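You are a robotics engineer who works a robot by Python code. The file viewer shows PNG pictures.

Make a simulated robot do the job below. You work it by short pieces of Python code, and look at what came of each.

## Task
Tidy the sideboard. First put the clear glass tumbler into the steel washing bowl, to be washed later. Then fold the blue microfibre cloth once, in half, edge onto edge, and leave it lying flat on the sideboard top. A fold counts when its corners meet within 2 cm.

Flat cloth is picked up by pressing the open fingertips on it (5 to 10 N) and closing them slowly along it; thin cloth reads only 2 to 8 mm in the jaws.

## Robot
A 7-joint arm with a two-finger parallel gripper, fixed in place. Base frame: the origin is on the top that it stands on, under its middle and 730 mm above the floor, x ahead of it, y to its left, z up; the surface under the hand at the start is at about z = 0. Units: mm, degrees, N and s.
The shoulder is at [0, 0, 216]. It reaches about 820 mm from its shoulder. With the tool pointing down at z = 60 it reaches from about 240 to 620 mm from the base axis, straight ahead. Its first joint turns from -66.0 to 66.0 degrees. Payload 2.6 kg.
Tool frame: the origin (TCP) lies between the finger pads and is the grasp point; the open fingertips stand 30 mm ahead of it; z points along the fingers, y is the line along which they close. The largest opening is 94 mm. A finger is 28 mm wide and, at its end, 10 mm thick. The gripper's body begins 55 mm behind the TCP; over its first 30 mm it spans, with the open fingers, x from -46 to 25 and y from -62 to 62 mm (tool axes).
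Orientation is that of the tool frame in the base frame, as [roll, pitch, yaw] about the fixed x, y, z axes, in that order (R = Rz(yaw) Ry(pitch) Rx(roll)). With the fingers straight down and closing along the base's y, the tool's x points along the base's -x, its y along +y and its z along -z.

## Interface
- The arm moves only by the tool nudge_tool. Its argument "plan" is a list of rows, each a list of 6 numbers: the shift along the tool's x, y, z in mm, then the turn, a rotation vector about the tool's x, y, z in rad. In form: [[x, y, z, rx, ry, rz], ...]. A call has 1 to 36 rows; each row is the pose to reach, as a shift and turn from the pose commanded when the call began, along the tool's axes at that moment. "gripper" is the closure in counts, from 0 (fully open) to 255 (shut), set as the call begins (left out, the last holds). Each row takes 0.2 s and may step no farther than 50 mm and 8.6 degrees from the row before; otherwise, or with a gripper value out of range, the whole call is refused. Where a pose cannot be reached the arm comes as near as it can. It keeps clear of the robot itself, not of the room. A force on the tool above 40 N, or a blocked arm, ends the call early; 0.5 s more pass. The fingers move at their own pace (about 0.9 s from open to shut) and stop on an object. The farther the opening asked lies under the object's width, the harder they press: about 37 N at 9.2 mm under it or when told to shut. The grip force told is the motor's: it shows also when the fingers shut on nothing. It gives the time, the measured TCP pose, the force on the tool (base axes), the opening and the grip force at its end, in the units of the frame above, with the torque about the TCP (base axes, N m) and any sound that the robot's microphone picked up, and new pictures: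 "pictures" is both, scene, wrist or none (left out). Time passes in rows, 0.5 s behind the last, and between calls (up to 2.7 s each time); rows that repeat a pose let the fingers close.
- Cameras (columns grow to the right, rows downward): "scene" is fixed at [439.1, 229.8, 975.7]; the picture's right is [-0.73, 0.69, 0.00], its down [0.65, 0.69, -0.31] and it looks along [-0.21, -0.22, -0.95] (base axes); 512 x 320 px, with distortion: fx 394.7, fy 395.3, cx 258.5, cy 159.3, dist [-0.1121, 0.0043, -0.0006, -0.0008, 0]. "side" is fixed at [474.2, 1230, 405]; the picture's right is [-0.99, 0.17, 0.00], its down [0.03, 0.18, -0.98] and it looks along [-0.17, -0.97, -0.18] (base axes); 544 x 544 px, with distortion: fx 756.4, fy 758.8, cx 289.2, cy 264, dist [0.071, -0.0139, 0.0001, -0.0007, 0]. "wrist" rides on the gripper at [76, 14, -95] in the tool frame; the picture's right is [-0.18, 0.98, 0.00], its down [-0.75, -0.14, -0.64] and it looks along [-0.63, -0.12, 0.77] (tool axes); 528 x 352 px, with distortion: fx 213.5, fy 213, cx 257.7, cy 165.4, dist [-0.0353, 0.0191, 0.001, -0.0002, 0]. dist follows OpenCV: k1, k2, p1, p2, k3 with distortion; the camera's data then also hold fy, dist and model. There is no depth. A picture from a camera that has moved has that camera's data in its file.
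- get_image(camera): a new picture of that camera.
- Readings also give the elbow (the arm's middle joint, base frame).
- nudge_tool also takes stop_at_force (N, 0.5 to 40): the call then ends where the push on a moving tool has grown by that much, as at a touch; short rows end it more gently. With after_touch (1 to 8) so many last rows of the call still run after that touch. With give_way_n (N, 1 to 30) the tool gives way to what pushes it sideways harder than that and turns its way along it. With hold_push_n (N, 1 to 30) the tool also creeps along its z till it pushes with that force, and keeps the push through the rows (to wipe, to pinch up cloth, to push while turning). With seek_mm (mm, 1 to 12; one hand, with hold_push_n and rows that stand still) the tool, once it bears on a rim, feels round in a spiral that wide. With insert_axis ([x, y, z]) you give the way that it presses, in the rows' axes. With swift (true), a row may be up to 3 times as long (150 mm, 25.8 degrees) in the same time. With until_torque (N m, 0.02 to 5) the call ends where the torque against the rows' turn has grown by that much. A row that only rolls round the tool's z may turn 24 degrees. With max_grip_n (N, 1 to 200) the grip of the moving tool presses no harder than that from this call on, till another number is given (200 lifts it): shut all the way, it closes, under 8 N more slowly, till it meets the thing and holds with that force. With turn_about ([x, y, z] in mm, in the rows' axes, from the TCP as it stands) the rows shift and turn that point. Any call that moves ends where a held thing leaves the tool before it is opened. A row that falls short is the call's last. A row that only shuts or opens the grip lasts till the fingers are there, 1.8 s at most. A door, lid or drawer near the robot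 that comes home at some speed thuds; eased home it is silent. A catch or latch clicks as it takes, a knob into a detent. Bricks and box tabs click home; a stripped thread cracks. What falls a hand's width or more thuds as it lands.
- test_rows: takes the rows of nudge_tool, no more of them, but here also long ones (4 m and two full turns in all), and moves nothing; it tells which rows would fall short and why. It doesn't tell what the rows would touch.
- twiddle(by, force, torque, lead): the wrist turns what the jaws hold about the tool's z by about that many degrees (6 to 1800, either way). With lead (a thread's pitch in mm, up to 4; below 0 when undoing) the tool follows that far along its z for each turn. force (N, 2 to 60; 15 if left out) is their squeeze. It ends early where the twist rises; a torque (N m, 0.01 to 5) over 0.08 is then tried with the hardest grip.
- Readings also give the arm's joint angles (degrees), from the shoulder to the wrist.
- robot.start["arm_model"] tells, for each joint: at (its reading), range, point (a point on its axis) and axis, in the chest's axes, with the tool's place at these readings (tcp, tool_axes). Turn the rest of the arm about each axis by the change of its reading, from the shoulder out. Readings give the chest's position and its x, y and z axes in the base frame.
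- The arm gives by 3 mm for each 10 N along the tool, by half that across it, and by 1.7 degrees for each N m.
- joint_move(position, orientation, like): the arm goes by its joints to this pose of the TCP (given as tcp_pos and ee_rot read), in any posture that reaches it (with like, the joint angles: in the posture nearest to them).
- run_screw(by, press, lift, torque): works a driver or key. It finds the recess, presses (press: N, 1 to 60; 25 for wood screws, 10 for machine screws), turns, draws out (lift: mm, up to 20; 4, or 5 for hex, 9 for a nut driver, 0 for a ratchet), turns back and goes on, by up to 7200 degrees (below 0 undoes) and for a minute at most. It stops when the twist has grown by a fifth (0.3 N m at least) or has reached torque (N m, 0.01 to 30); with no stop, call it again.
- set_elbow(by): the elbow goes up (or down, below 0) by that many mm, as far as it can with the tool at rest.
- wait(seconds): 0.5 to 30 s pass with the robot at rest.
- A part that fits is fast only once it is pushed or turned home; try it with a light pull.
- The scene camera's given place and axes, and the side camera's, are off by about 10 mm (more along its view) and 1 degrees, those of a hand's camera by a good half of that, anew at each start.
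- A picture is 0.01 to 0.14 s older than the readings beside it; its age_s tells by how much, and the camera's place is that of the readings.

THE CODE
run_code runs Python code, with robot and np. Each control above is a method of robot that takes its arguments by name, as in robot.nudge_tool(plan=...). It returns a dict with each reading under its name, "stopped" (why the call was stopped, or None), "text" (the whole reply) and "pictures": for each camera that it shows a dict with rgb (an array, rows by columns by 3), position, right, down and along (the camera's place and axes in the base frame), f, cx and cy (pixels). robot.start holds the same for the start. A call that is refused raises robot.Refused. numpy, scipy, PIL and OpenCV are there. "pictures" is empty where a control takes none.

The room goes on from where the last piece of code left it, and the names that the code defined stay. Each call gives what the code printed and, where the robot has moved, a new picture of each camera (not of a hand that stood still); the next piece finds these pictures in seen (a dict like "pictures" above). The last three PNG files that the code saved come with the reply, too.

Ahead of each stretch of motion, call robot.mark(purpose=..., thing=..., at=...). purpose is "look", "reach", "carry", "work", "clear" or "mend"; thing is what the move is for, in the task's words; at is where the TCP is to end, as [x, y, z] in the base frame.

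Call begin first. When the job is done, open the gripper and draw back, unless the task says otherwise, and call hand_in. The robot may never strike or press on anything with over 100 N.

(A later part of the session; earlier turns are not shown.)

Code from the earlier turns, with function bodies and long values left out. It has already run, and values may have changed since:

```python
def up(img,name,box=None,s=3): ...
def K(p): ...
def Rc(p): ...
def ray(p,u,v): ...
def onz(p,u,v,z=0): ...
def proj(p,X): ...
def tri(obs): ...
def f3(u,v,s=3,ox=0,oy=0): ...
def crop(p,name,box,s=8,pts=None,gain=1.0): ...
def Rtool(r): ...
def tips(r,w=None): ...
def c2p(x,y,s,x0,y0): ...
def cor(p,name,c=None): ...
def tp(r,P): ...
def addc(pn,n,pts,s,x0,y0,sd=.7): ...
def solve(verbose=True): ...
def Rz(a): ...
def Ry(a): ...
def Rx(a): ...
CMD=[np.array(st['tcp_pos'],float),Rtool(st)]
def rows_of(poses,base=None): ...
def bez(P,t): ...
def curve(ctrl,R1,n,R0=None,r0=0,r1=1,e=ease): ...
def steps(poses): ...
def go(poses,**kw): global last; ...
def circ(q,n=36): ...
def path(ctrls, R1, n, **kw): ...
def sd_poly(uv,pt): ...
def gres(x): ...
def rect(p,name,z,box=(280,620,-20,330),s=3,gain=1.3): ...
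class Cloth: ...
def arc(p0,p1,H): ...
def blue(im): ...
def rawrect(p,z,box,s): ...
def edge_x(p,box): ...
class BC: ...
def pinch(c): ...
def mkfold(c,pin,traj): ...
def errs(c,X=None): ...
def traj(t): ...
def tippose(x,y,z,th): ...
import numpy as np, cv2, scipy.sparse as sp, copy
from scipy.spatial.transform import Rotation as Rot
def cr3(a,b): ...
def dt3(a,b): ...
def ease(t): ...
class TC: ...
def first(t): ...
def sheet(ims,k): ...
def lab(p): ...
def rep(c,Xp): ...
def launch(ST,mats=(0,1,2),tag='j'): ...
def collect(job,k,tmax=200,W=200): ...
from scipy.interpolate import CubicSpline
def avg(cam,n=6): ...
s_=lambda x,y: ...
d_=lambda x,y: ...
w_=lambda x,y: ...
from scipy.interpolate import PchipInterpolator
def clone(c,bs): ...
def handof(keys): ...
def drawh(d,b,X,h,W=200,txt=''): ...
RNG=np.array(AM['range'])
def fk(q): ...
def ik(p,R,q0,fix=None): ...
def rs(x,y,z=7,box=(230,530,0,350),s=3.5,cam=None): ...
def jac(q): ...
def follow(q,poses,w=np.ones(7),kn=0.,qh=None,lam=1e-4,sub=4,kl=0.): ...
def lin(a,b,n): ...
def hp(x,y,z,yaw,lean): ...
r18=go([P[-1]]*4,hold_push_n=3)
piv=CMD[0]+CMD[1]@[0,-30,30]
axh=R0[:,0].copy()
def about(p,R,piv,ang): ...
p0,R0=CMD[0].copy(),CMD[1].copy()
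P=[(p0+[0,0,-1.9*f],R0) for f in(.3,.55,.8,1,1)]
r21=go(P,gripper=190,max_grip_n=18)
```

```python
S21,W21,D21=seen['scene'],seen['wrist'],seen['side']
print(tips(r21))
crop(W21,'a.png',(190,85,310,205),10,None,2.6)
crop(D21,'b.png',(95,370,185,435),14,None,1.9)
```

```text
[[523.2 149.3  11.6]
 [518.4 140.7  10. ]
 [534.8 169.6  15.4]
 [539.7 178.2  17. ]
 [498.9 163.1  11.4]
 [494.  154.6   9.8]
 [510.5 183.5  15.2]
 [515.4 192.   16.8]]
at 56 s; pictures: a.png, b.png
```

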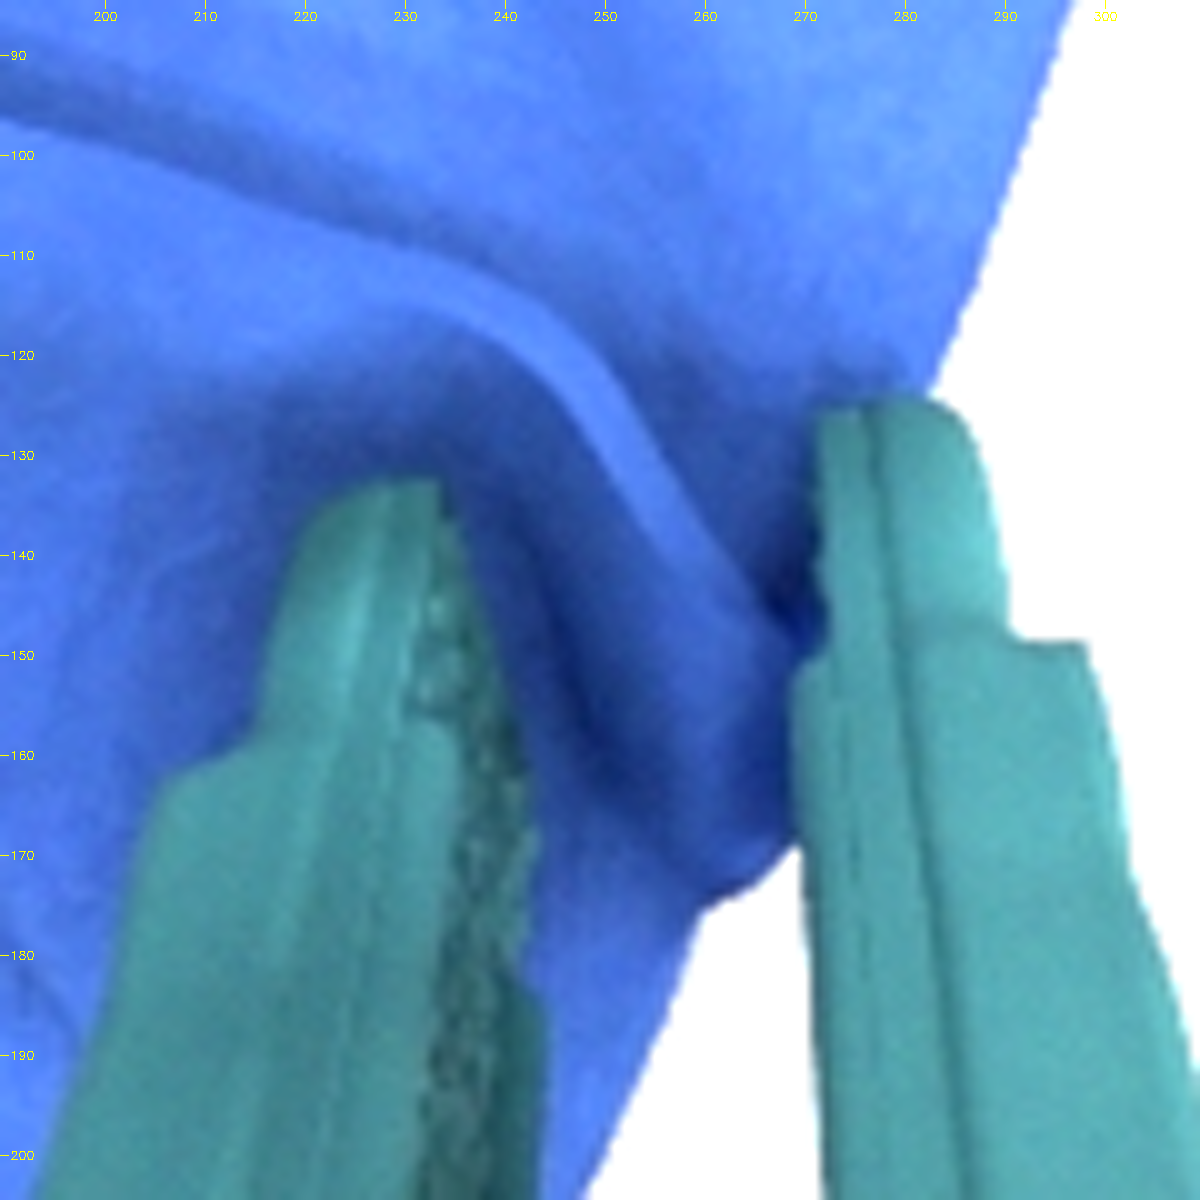

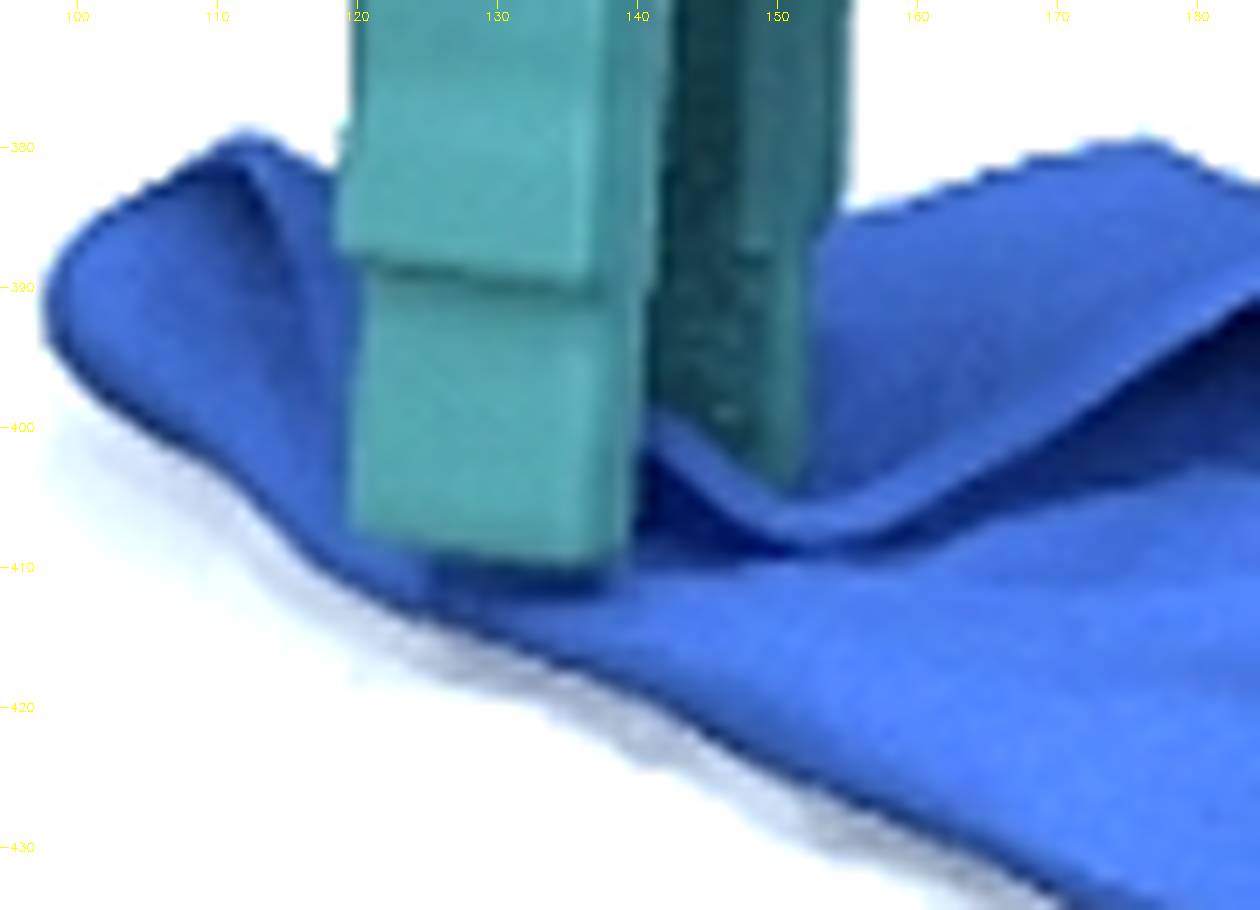

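```python
r22=go([(CMD[0].copy(),CMD[1])]*3,gripper=255,max_grip_n=18)
```

```text
clock: 58.2
tcp_pos: [514.4, 162.5, 43.0]
ee_rot: [170.4, 0.0, 150.2]
contact_force: [0.1, 0.1, 2.5]
mean force: [-0.09, -0.05, 1.88]
moment: [-0.03, -0.01, 0.01]
width: 4.2
grasp_force: 20.2
joint angles: [-30.6, 50.9, -25.1, 78.4, 17.8, 60.2, 7.9]
elbow: [224.2, 120.7, 391.1]
joints allow a turn about the tool's z of: [200.0, -220.0]
chest position: [0.5, -0.3, 215.8]
chest axes: [[1.0, 0.0, 0.0], [0.0, 1.0, 0.0], [0.0, 0.0, 1.0]]
at 58 s; pictures: scene, wrist, side
```

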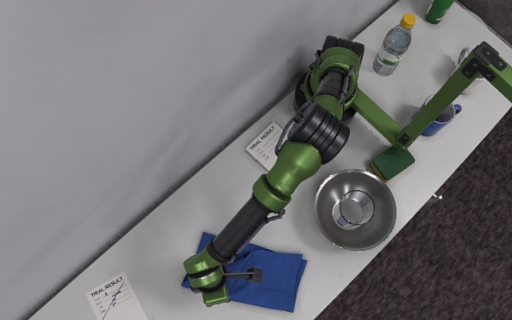

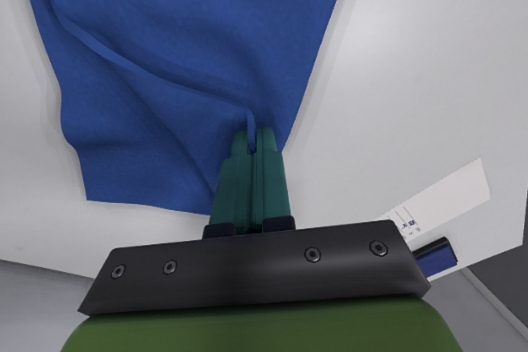

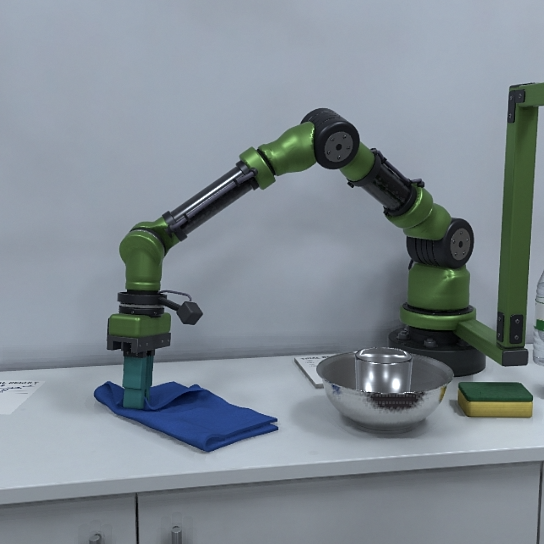

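```python
S22,W22,D22=seen['scene'],seen['wrist'],seen['side']
Sc,Dc,Wc=cor(S22,'scene'),cor(D22,'side'),cor(W22,'wrist')
crop(W22,'a.png',(20,0,340,230),4,None,2.4)
crop(D22,'b.png',(85,365,290,460),7,None,1.8)
rect(Sc,'c.png',5,box=(300,600,0,360),s=3,gain=2.0)
```

```text
at 58 s; pictures: a.png, b.png, c.png
```

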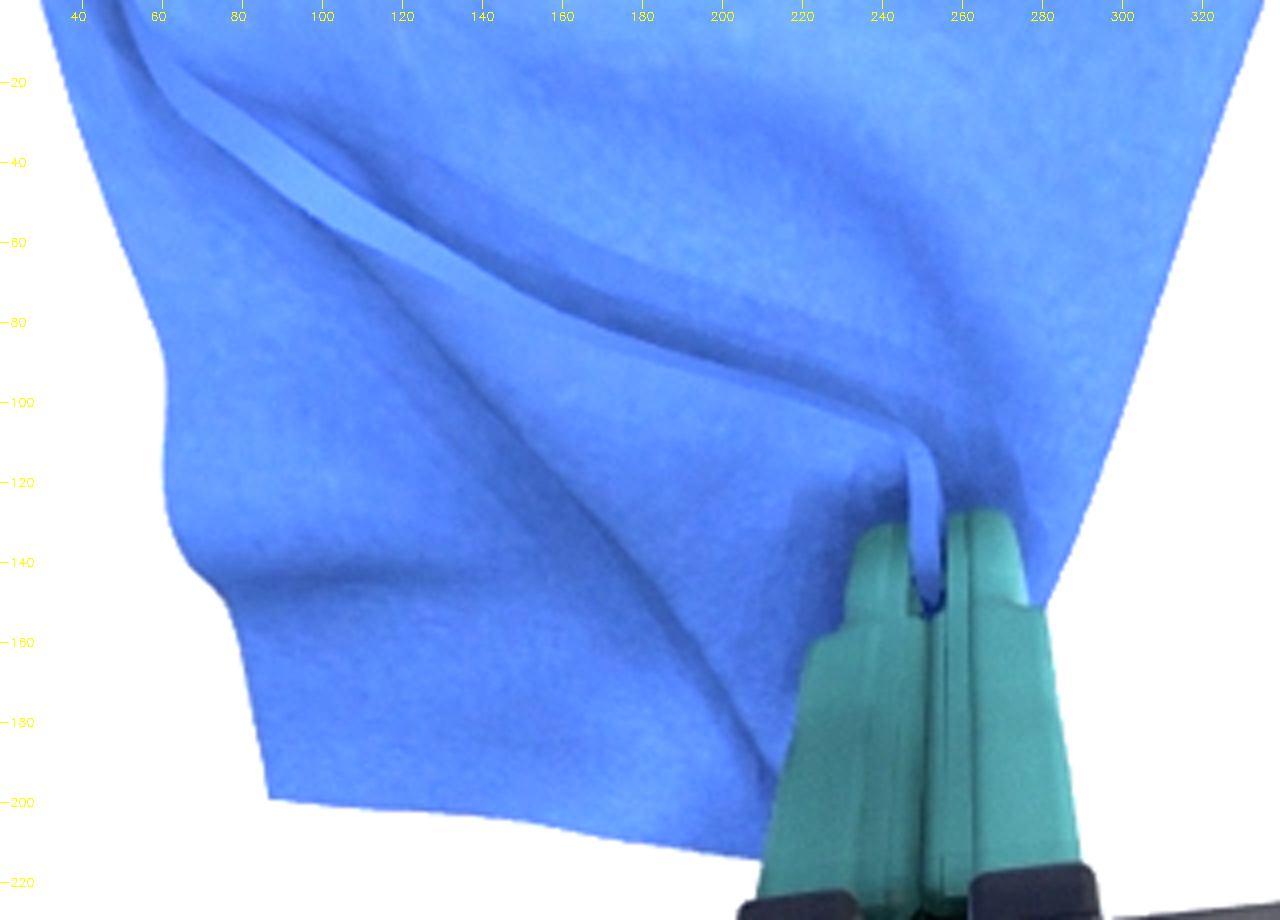

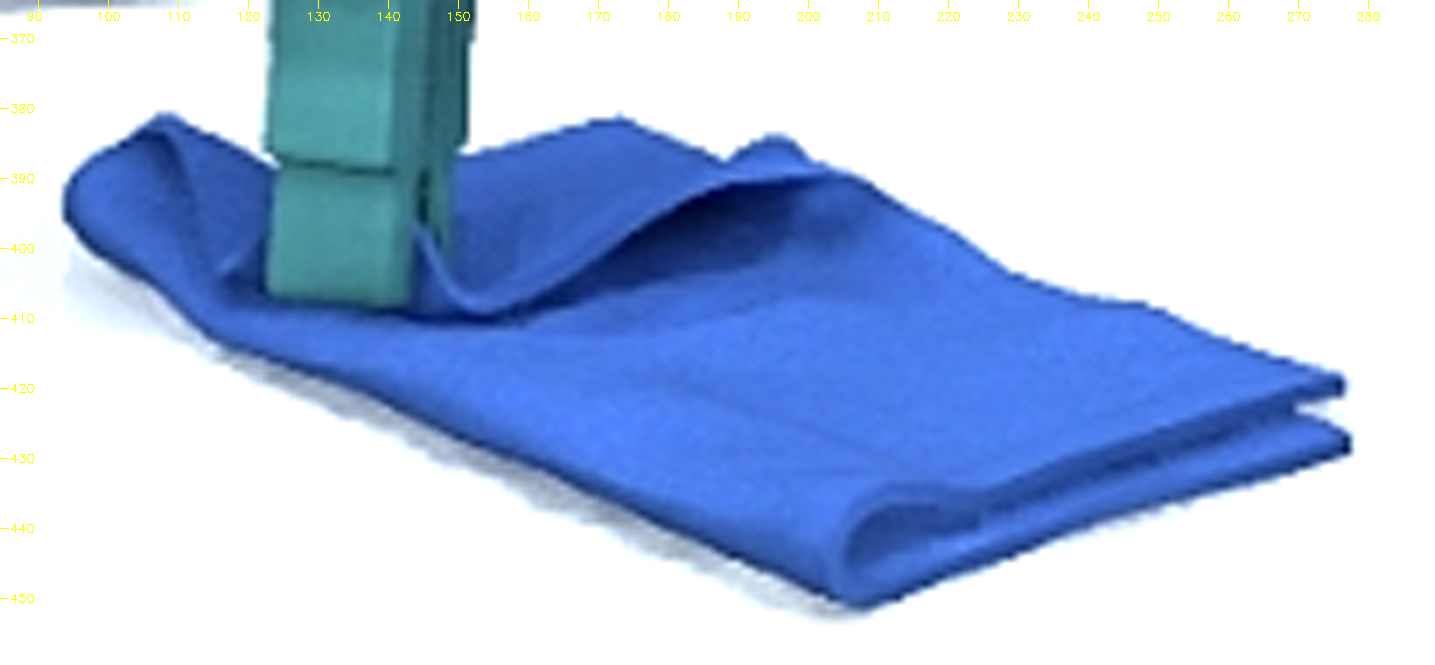

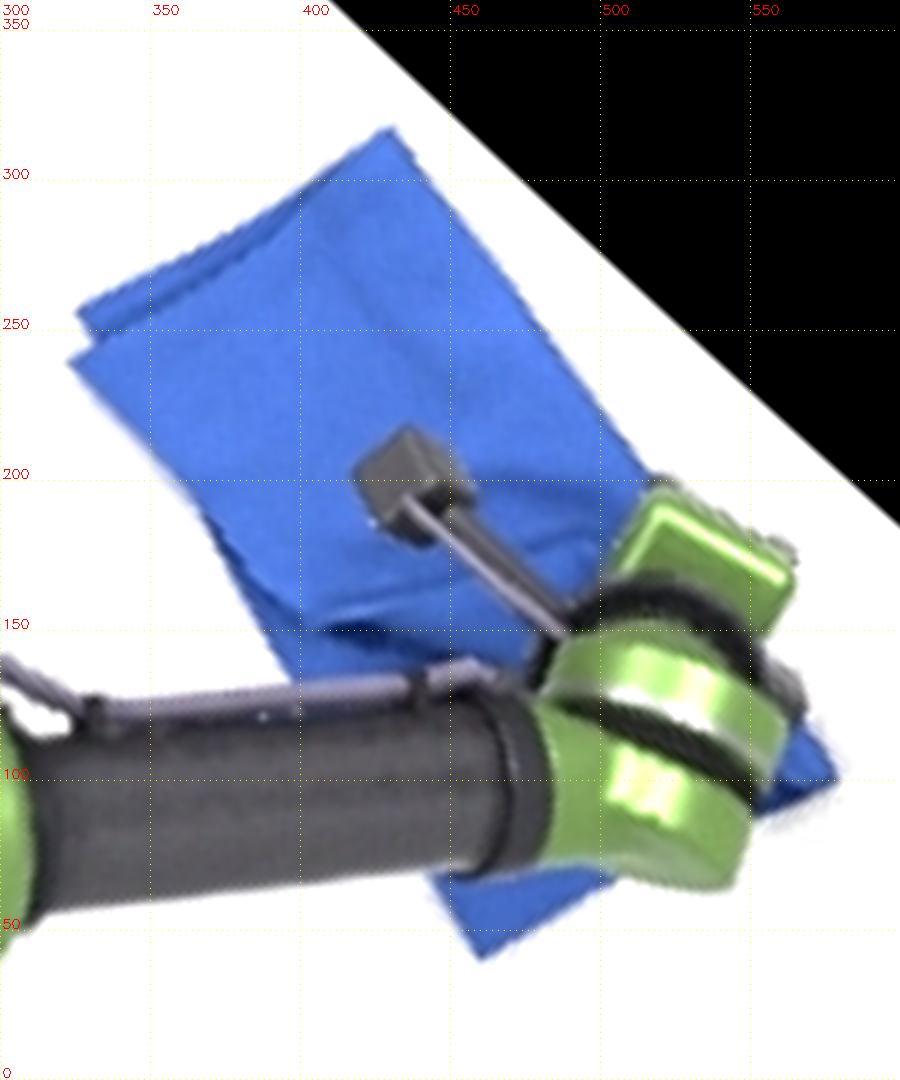

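```python
CMD[:]=[np.array(r22['tcp_pos'],float)+[0,0,-.7],Rtool(r22)]
t0_=CMD[0]+30*CMD[1][:,2]; print(t0_)
ks=np.array([[*t0_,60.2,9.6],[512,156,42,60.5,12],[497,122,58,62,17],[482,93,50,64,21],[475,80,32,65,23]],float); cs_=CubicSpline([0,.25,.56,.83,1],ks,bc_type='natural')
P=[hp(*cs_(ease(i/11))) for i in range(1,12)]
print(steps(P)); Q=follow(r22['joint angles'],P,kn=.03,qh=RNG.mean(1),kl=.1); print([fk(q)[2][3][1].round() for q in Q],Q[-1],fk(Q[-1])[2][5])
robot.mark(purpose='mend',thing='blue microfibre cloth: lay the wall-side corner onto the lower corner',at=list(map(float,P[-1][0])))
r23=go(P)
```

```text
[516.9 166.8  12.7]
(np.float64(19.761699438396455), np.float64(2.4749899217920865))
[np.float64(117.0), np.float64(112.0), np.float64(105.0), np.float64(95.0), np.float64(79.0), np.float64(62.0), np.float64(46.0), np.float64(34.0), np.float64(24.0), np.float64(17.0), np.float64(13.0)] [ -4.5  36.1  -6.1 100.8  27.6  46.7 -17.5] [437.   -1.4 243.7]
clock: 60.8
tcp_pos: [469.2, 68.3, 58.6]
ee_rot: [157.0, 0.0, 155.1]
contact_force: [0.3, -0.1, -0.3]
moment: [-0.04, 0.04, -0.06]
width: 4.2
grasp_force: 20.0
joint angles: [-11.0, 36.8, -14.6, 100.9, 33.1, 49.8, -22.8]
elbow: [205.7, 34.1, 449.3]
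joints allow a turn about the tool's z of: [230.0, -220.0]
chest position: [0.5, -0.3, 215.8]
chest axes: [[1.0, 0.0, 0.0], [0.0, 1.0, 0.0], [0.0, 0.0, 1.0]]
at 61 s; pictures: scene, wrist, side
```

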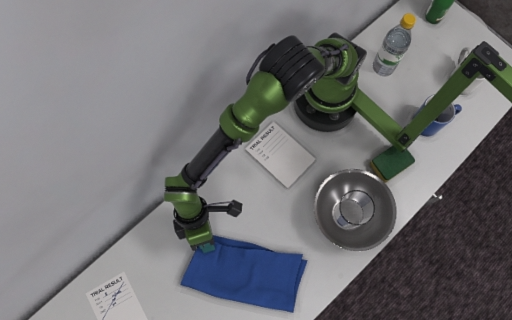

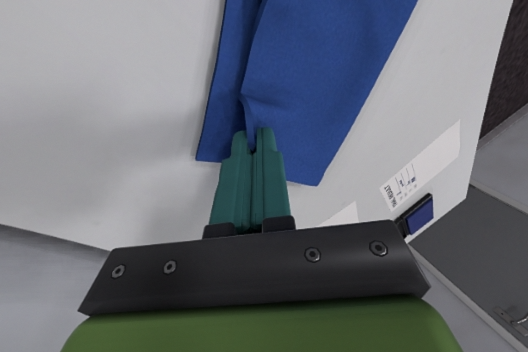

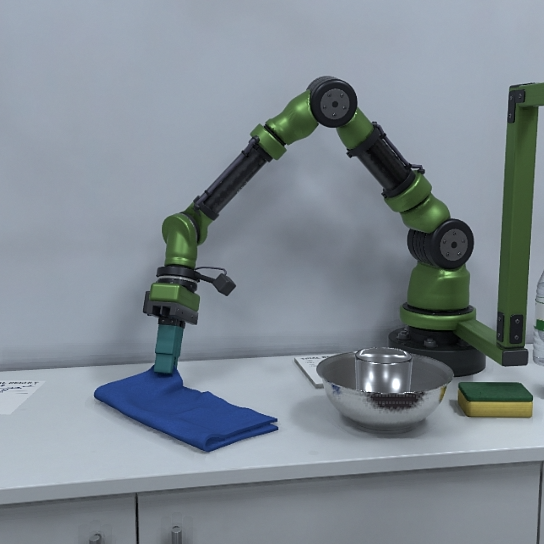

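```python
S23,W23,D23=seen['scene'],seen['wrist'],seen['side']
Sc,Dc,Wc=cor(S23,'scene'),cor(D23,'side'),cor(W23,'wrist')
print(tips(r23).mean(0))
crop(W23,'a.png',(170,0,430,200),5,None,2.4)
crop(D23,'b.png',(85,345,290,460),7,None,1.8)
rect(Sc,'c.png',5,box=(300,600,0,340),s=3.5,gain=2.0)
print('A',onz(Wc,195,159.5,3.7))
```

```text
[474.1  78.9  31. ]
A [462.6  34.9   3.7]
at 61 s; pictures: a.png, b.png, c.png
```

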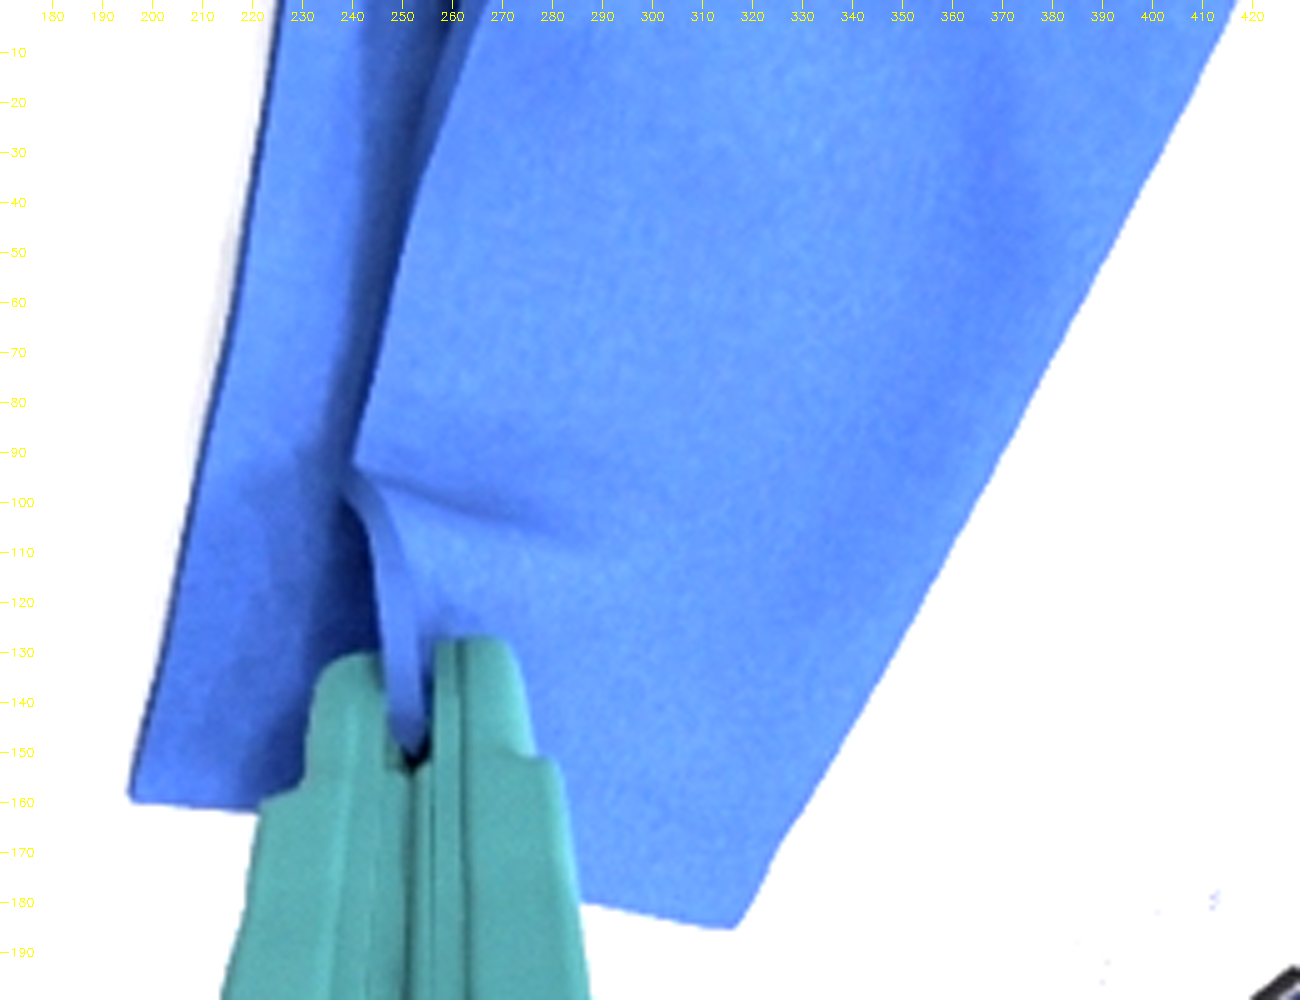

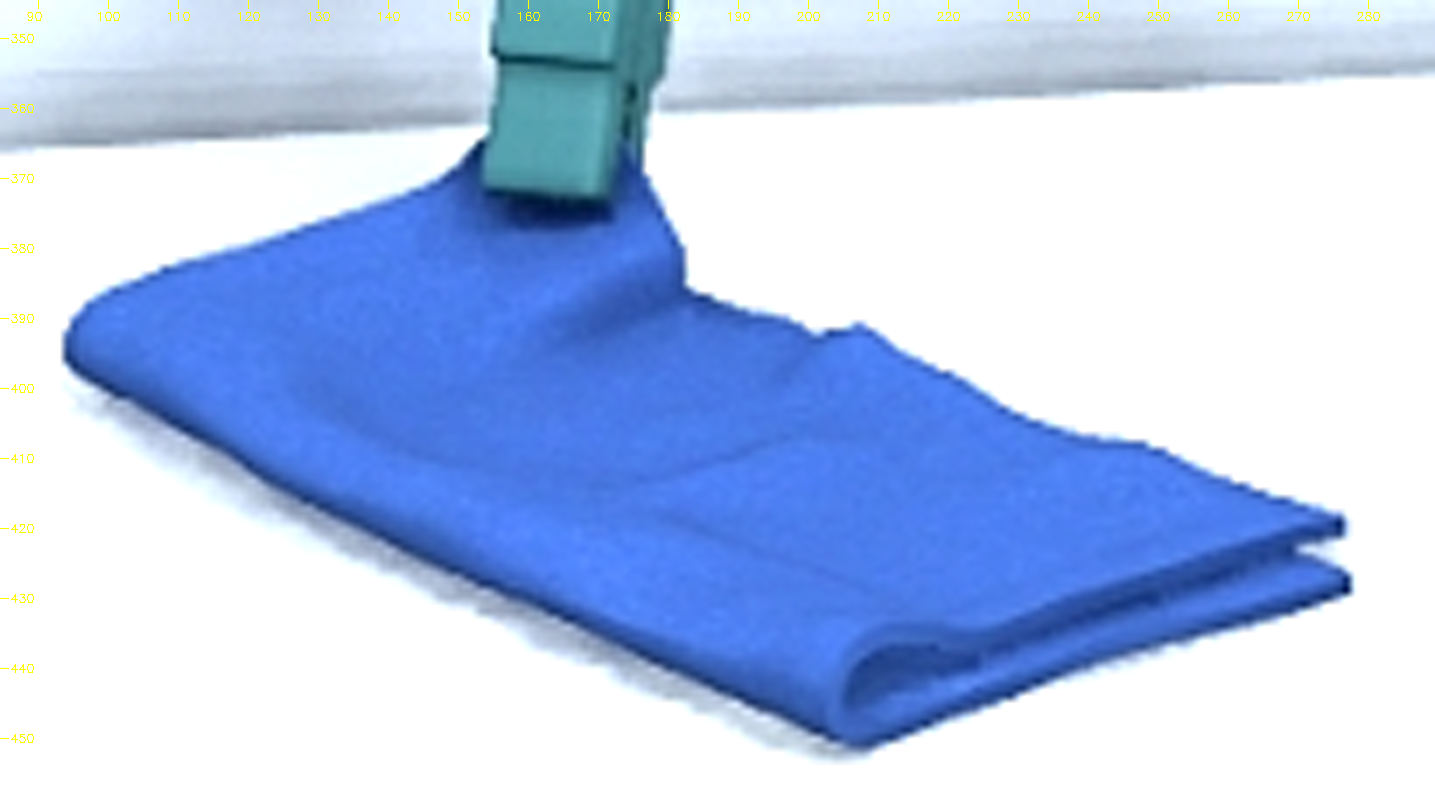

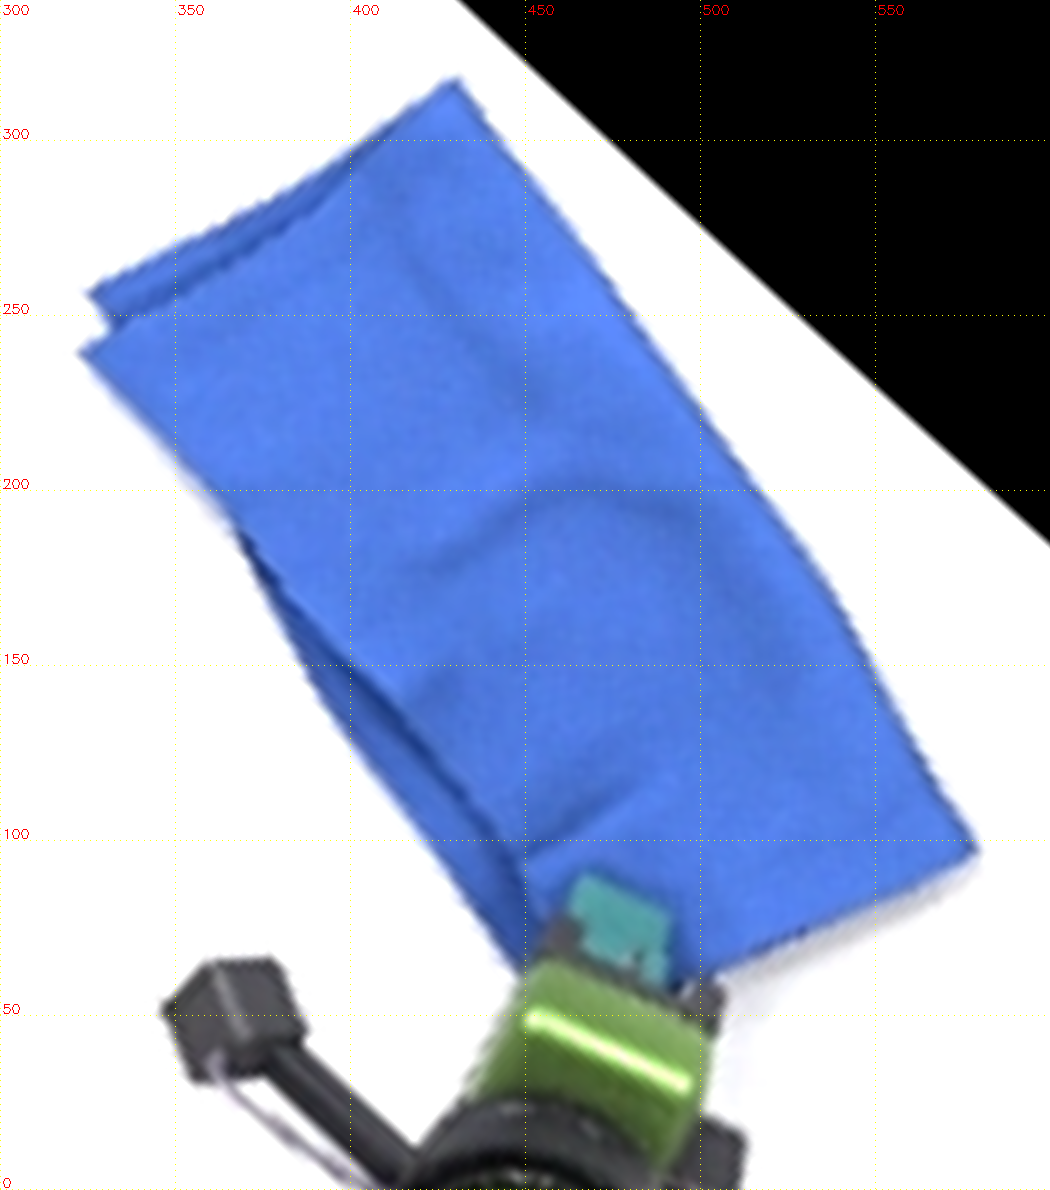

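```python
CMD[:]=[np.array(r23['tcp_pos'],float),Rtool(r23)]
P=[hp(474.1-4*f,78.9-5*f,31-13*f,65,23) for f in(.26,.74,1)]
r=go(P)
e1=np.array([.861,.508]); e2=np.array([-.508,.861]); cC=np.array([322.5,239])+22*e1-13.5*e2; print(cC)
ks=np.array([[470.1,73.9,18,65,23],[466,64,36,65,22],[459,66,62,70,18],[425,120,82,88,10],[372,205,82,110,1],[*cC,62,120.5,-3]],float); pc=PchipInterpolator([0,.09,.2,.45,.78,1],ks)
P=[hp(*ks[0])]*3+[hp(*pc(ease(i/15))) for i in range(1,16)]
print(steps(P)); Q=follow(r['joint angles'],P,kn=.03,qh=RNG.mean(1),kl=.1); print([fk(q)[2][3][1].round() for q in Q],min(fk(q)[2][5][1] for q in Q),Q[-1])
robot.mark(purpose='clear',thing='blue microfibre cloth: let the corner go, on to the front corner',at=list(map(float,P[-1][0])))
r24=go(P,gripper=155)
```

```text
clock: 61.6
tcp_pos: [466.5, 63.6, 46.1]
ee_rot: [157.0, -0.1, 155.1]
contact_force: [0.2, 0.4, 0.3]
moment: [-0.02, 0.05, -0.03]
width: 4.2
grasp_force: 20.5
joint angles: [-9.8, 37.9, -13.6, 102.0, 35.0, 48.0, -24.6]
elbow: [211.6, 29.8, 440.8]
joints allow a turn about the tool's z of: [230.0, -220.0]
chest position: [0.5, -0.3, 215.8]
chest axes: [[1.0, 0.0, 0.0], [0.0, 1.0, 0.0], [0.0, 0.0, 1.0]]
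[348.3 238.6]
(np.float64(33.45874137914265), np.float64(7.966120210239038))
[np.float64(26.0), np.float64(24.0), np.float64(22.0), np.float64(19.0), np.float64(17.0), np.float64(17.0), np.float64(22.0), np.float64(28.0), np.float64(38.0), np.float64(49.0), np.float64(61.0), np.float64(72.0), np.float64(82.0), np.float64(89.0), np.float64(96.0), np.float64(101.0), np.float64(104.0), np.float64(104.0)] -13.603259957915725 [-37.7  28.4  -2.  102.9 -17.9  57.2  -8.1]
clock: 66.2
tcp_pos: [347.7, 242.0, 91.2]
ee_rot: [-177.1, 0.1, -149.5]
contact_force: [-0.5, -0.3, 0.2]
moment: [0.02, 0.02, -0.01]
width: 37.0
grasp_force: 0.0
joint angles: [-47.3, 29.1, -14.1, 102.8, -10.2, 57.2, -14.2]
elbow: [122.3, 122.8, 475.2]
joints allow a turn about the tool's z of: [200.0, -190.0]
chest position: [0.5, -0.3, 215.8]
chest axes: [[1.0, 0.0, 0.0], [0.0, 1.0, 0.0], [0.0, 0.0, 1.0]]
at 66 s; pictures: scene, wrist, side
```

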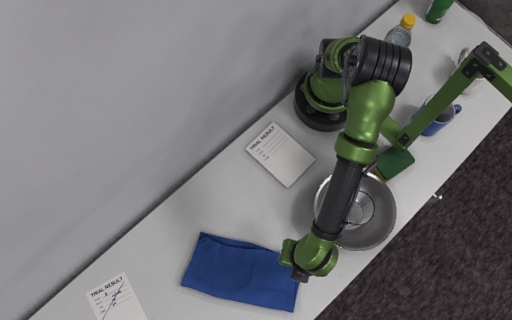

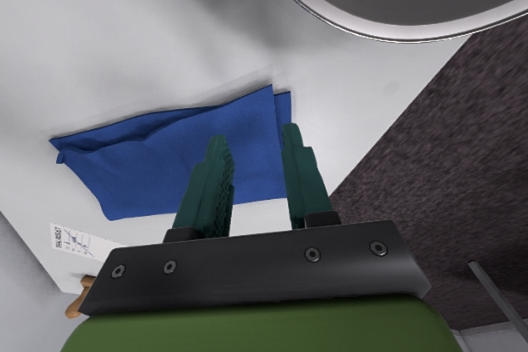

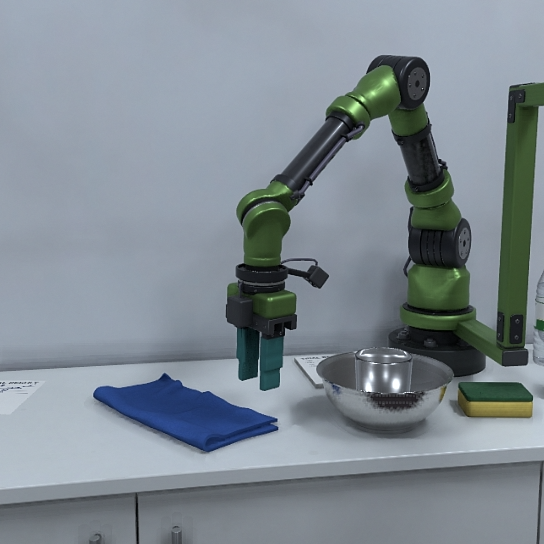

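```python
S24,W24,D24=seen['scene'],seen['wrist'],seen['side']
Sc,Dc,Wc=cor(S24,'scene'),cor(D24,'side'),cor(W24,'wrist')
crop(W24,'a.png',(40,70,310,230),6,None,2.4)
crop(D24,'b.png',(85,360,290,460),8,None,1.8)
rect(Sc,'c.png',5,box=(300,600,0,340),s=3.5,gain=2.0)
```

```text
at 66 s; pictures: a.png, b.png, c.png
```

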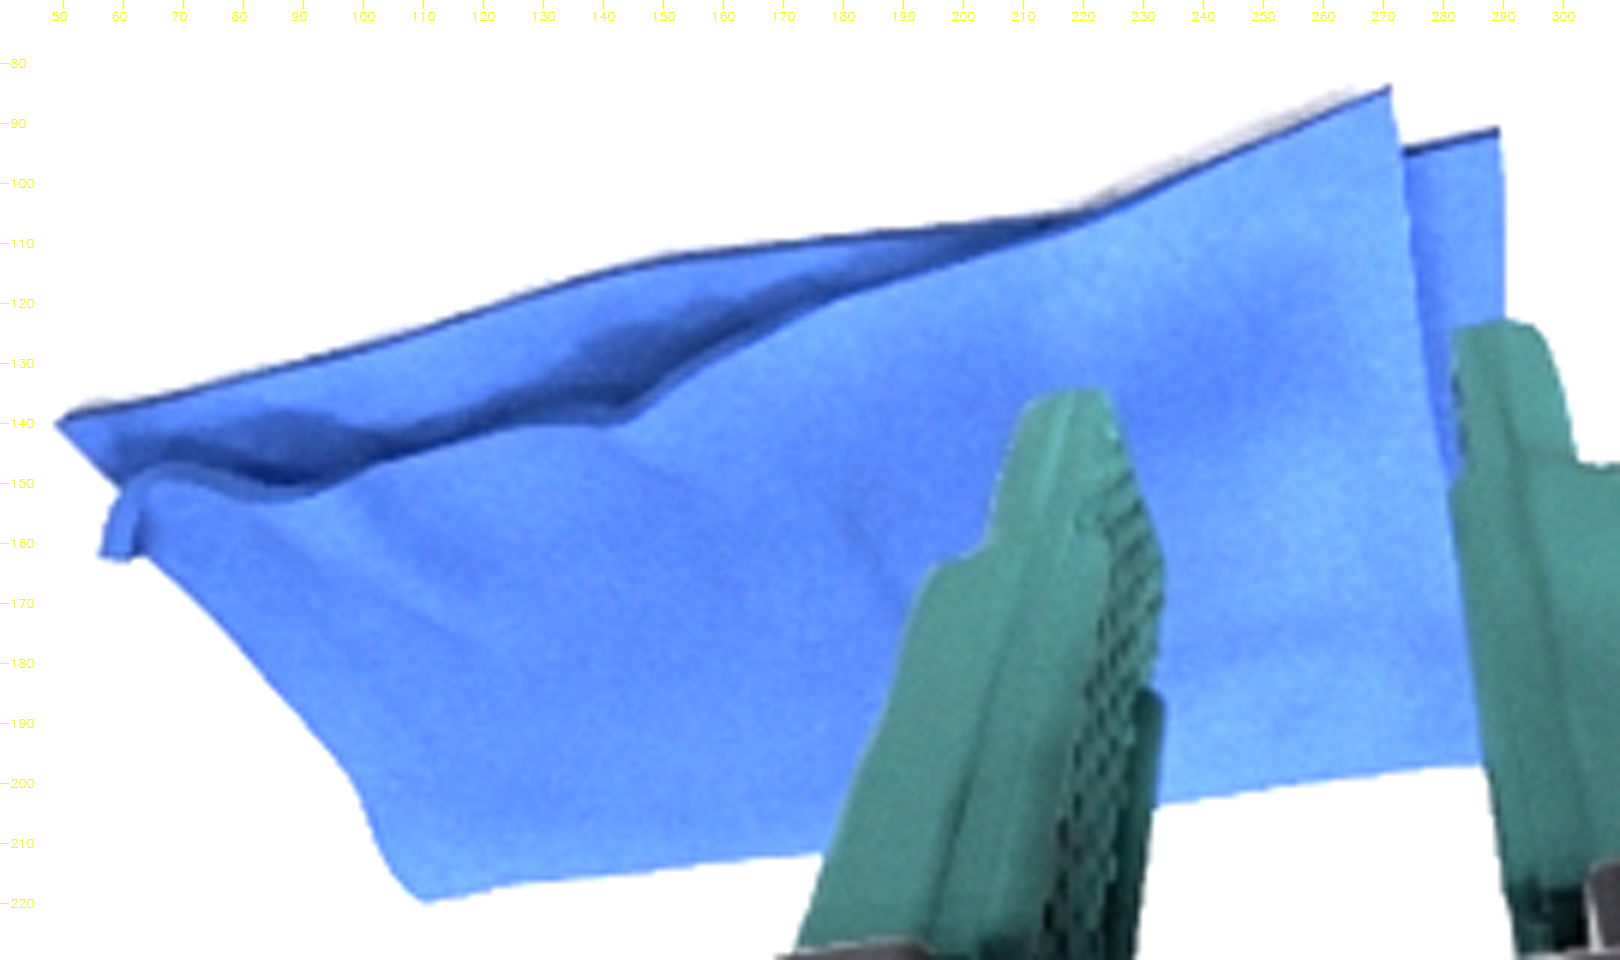

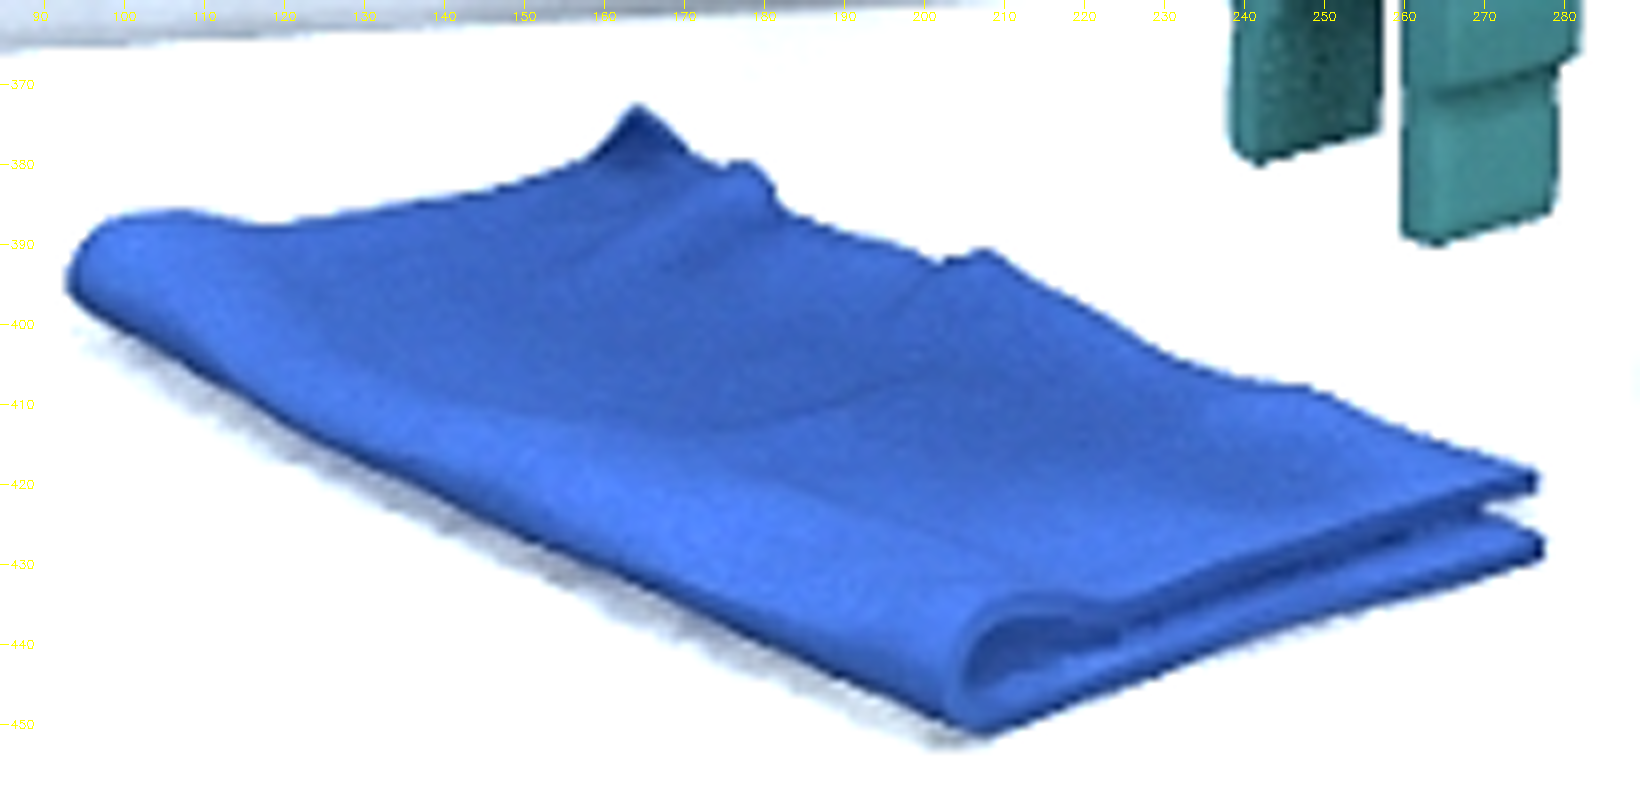

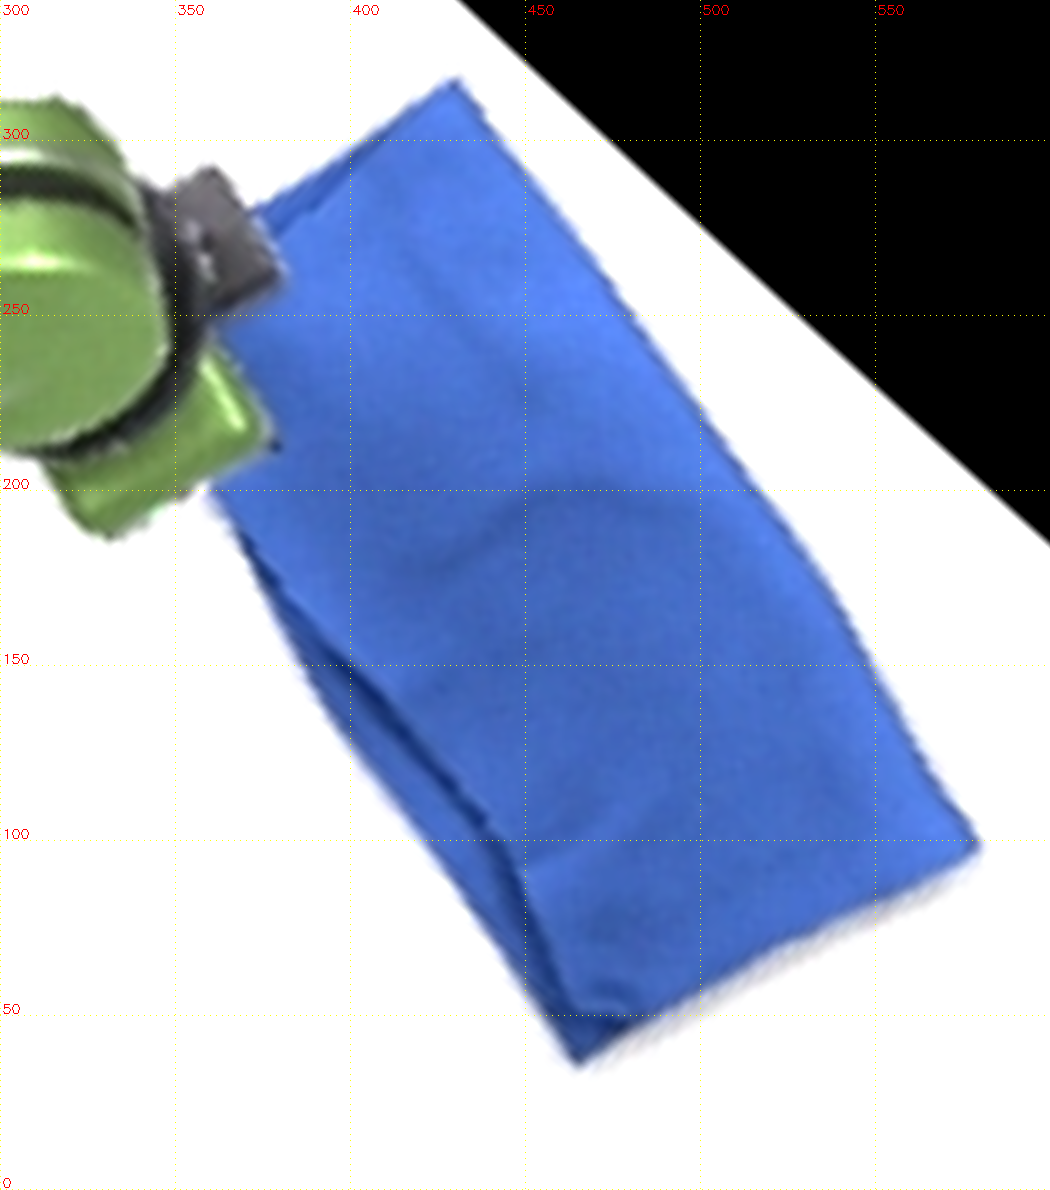

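```python
w_=lambda x,y:(Wc,)+c2p(x,y,6,40,70); d_=lambda x,y:(Dc,)+c2p(x,y,8,85,360); s_=lambda x,y:rs(x,y,5,(300,600,0,340),3.5,Sc)
print('A',onz(*w_(56,424),3.7),onz(*s_(578,1068),3.7))
print('Dtip',tri([w_(115,558),d_(638,103)]))
print('rip1',tri([w_(280,500),d_(745,161)]),'rip2',tri([w_(620,424),d_(985,250)]))
print('C',tri([w_(1391,90),d_(1538,470)]),onz(*w_(1391,90),7.4),'B',tri([w_(1499,133),d_(1546,538)]),onz(*w_(1499,133),3.7))
print('side edge top',[onz(*w_(*xy),7.4) for xy in((1391,90),(1408,200),(1421,320),(1446,470))],'base',onz(*w_(1505,310),3.7))
crop(S24,'a.png',(178,222,230,270),20,proj(Sc,tri([w_(115,558),d_(638,103)])[0]),2.4)
crop(W24,'b.png',(40,120,120,180),16,None,2.6)
```

```text
A [464.8  34.1   3.7] [465.2  34.6   3.7]
Dtip (array([472.8,  55.9,  24. ]), [array([-0.3,  0.3]), array([0.1, 0.2])])
rip1 (array([452.5,  83. ,  19.4]), [array([-0.8,  0.8]), array([0.4, 0.6])]) rip2 (array([410.7, 142. ,  20.3]), [array([-0. ,  0.1]), array([0., 0.])])
C (array([321.8, 239.2,   9. ]), [array([-0.3,  0.5]), array([0.3, 0.1])]) [321.9 239.5   7.4] B (array([323.4, 256.6,   3.9]), [array([-0.2,  0.2]), array([0.2, 0. ])]) [323.3 256.7   3.7]
side edge top [array([321.9, 239.5,   7.4]), array([335.9, 247.8,   7.4]), array([353.4, 257.2,   7.4]), array([378.3, 272.3,   7.4])] base [348.8 269.7   3.7]
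at 66 s; pictures: a.png, b.png
```

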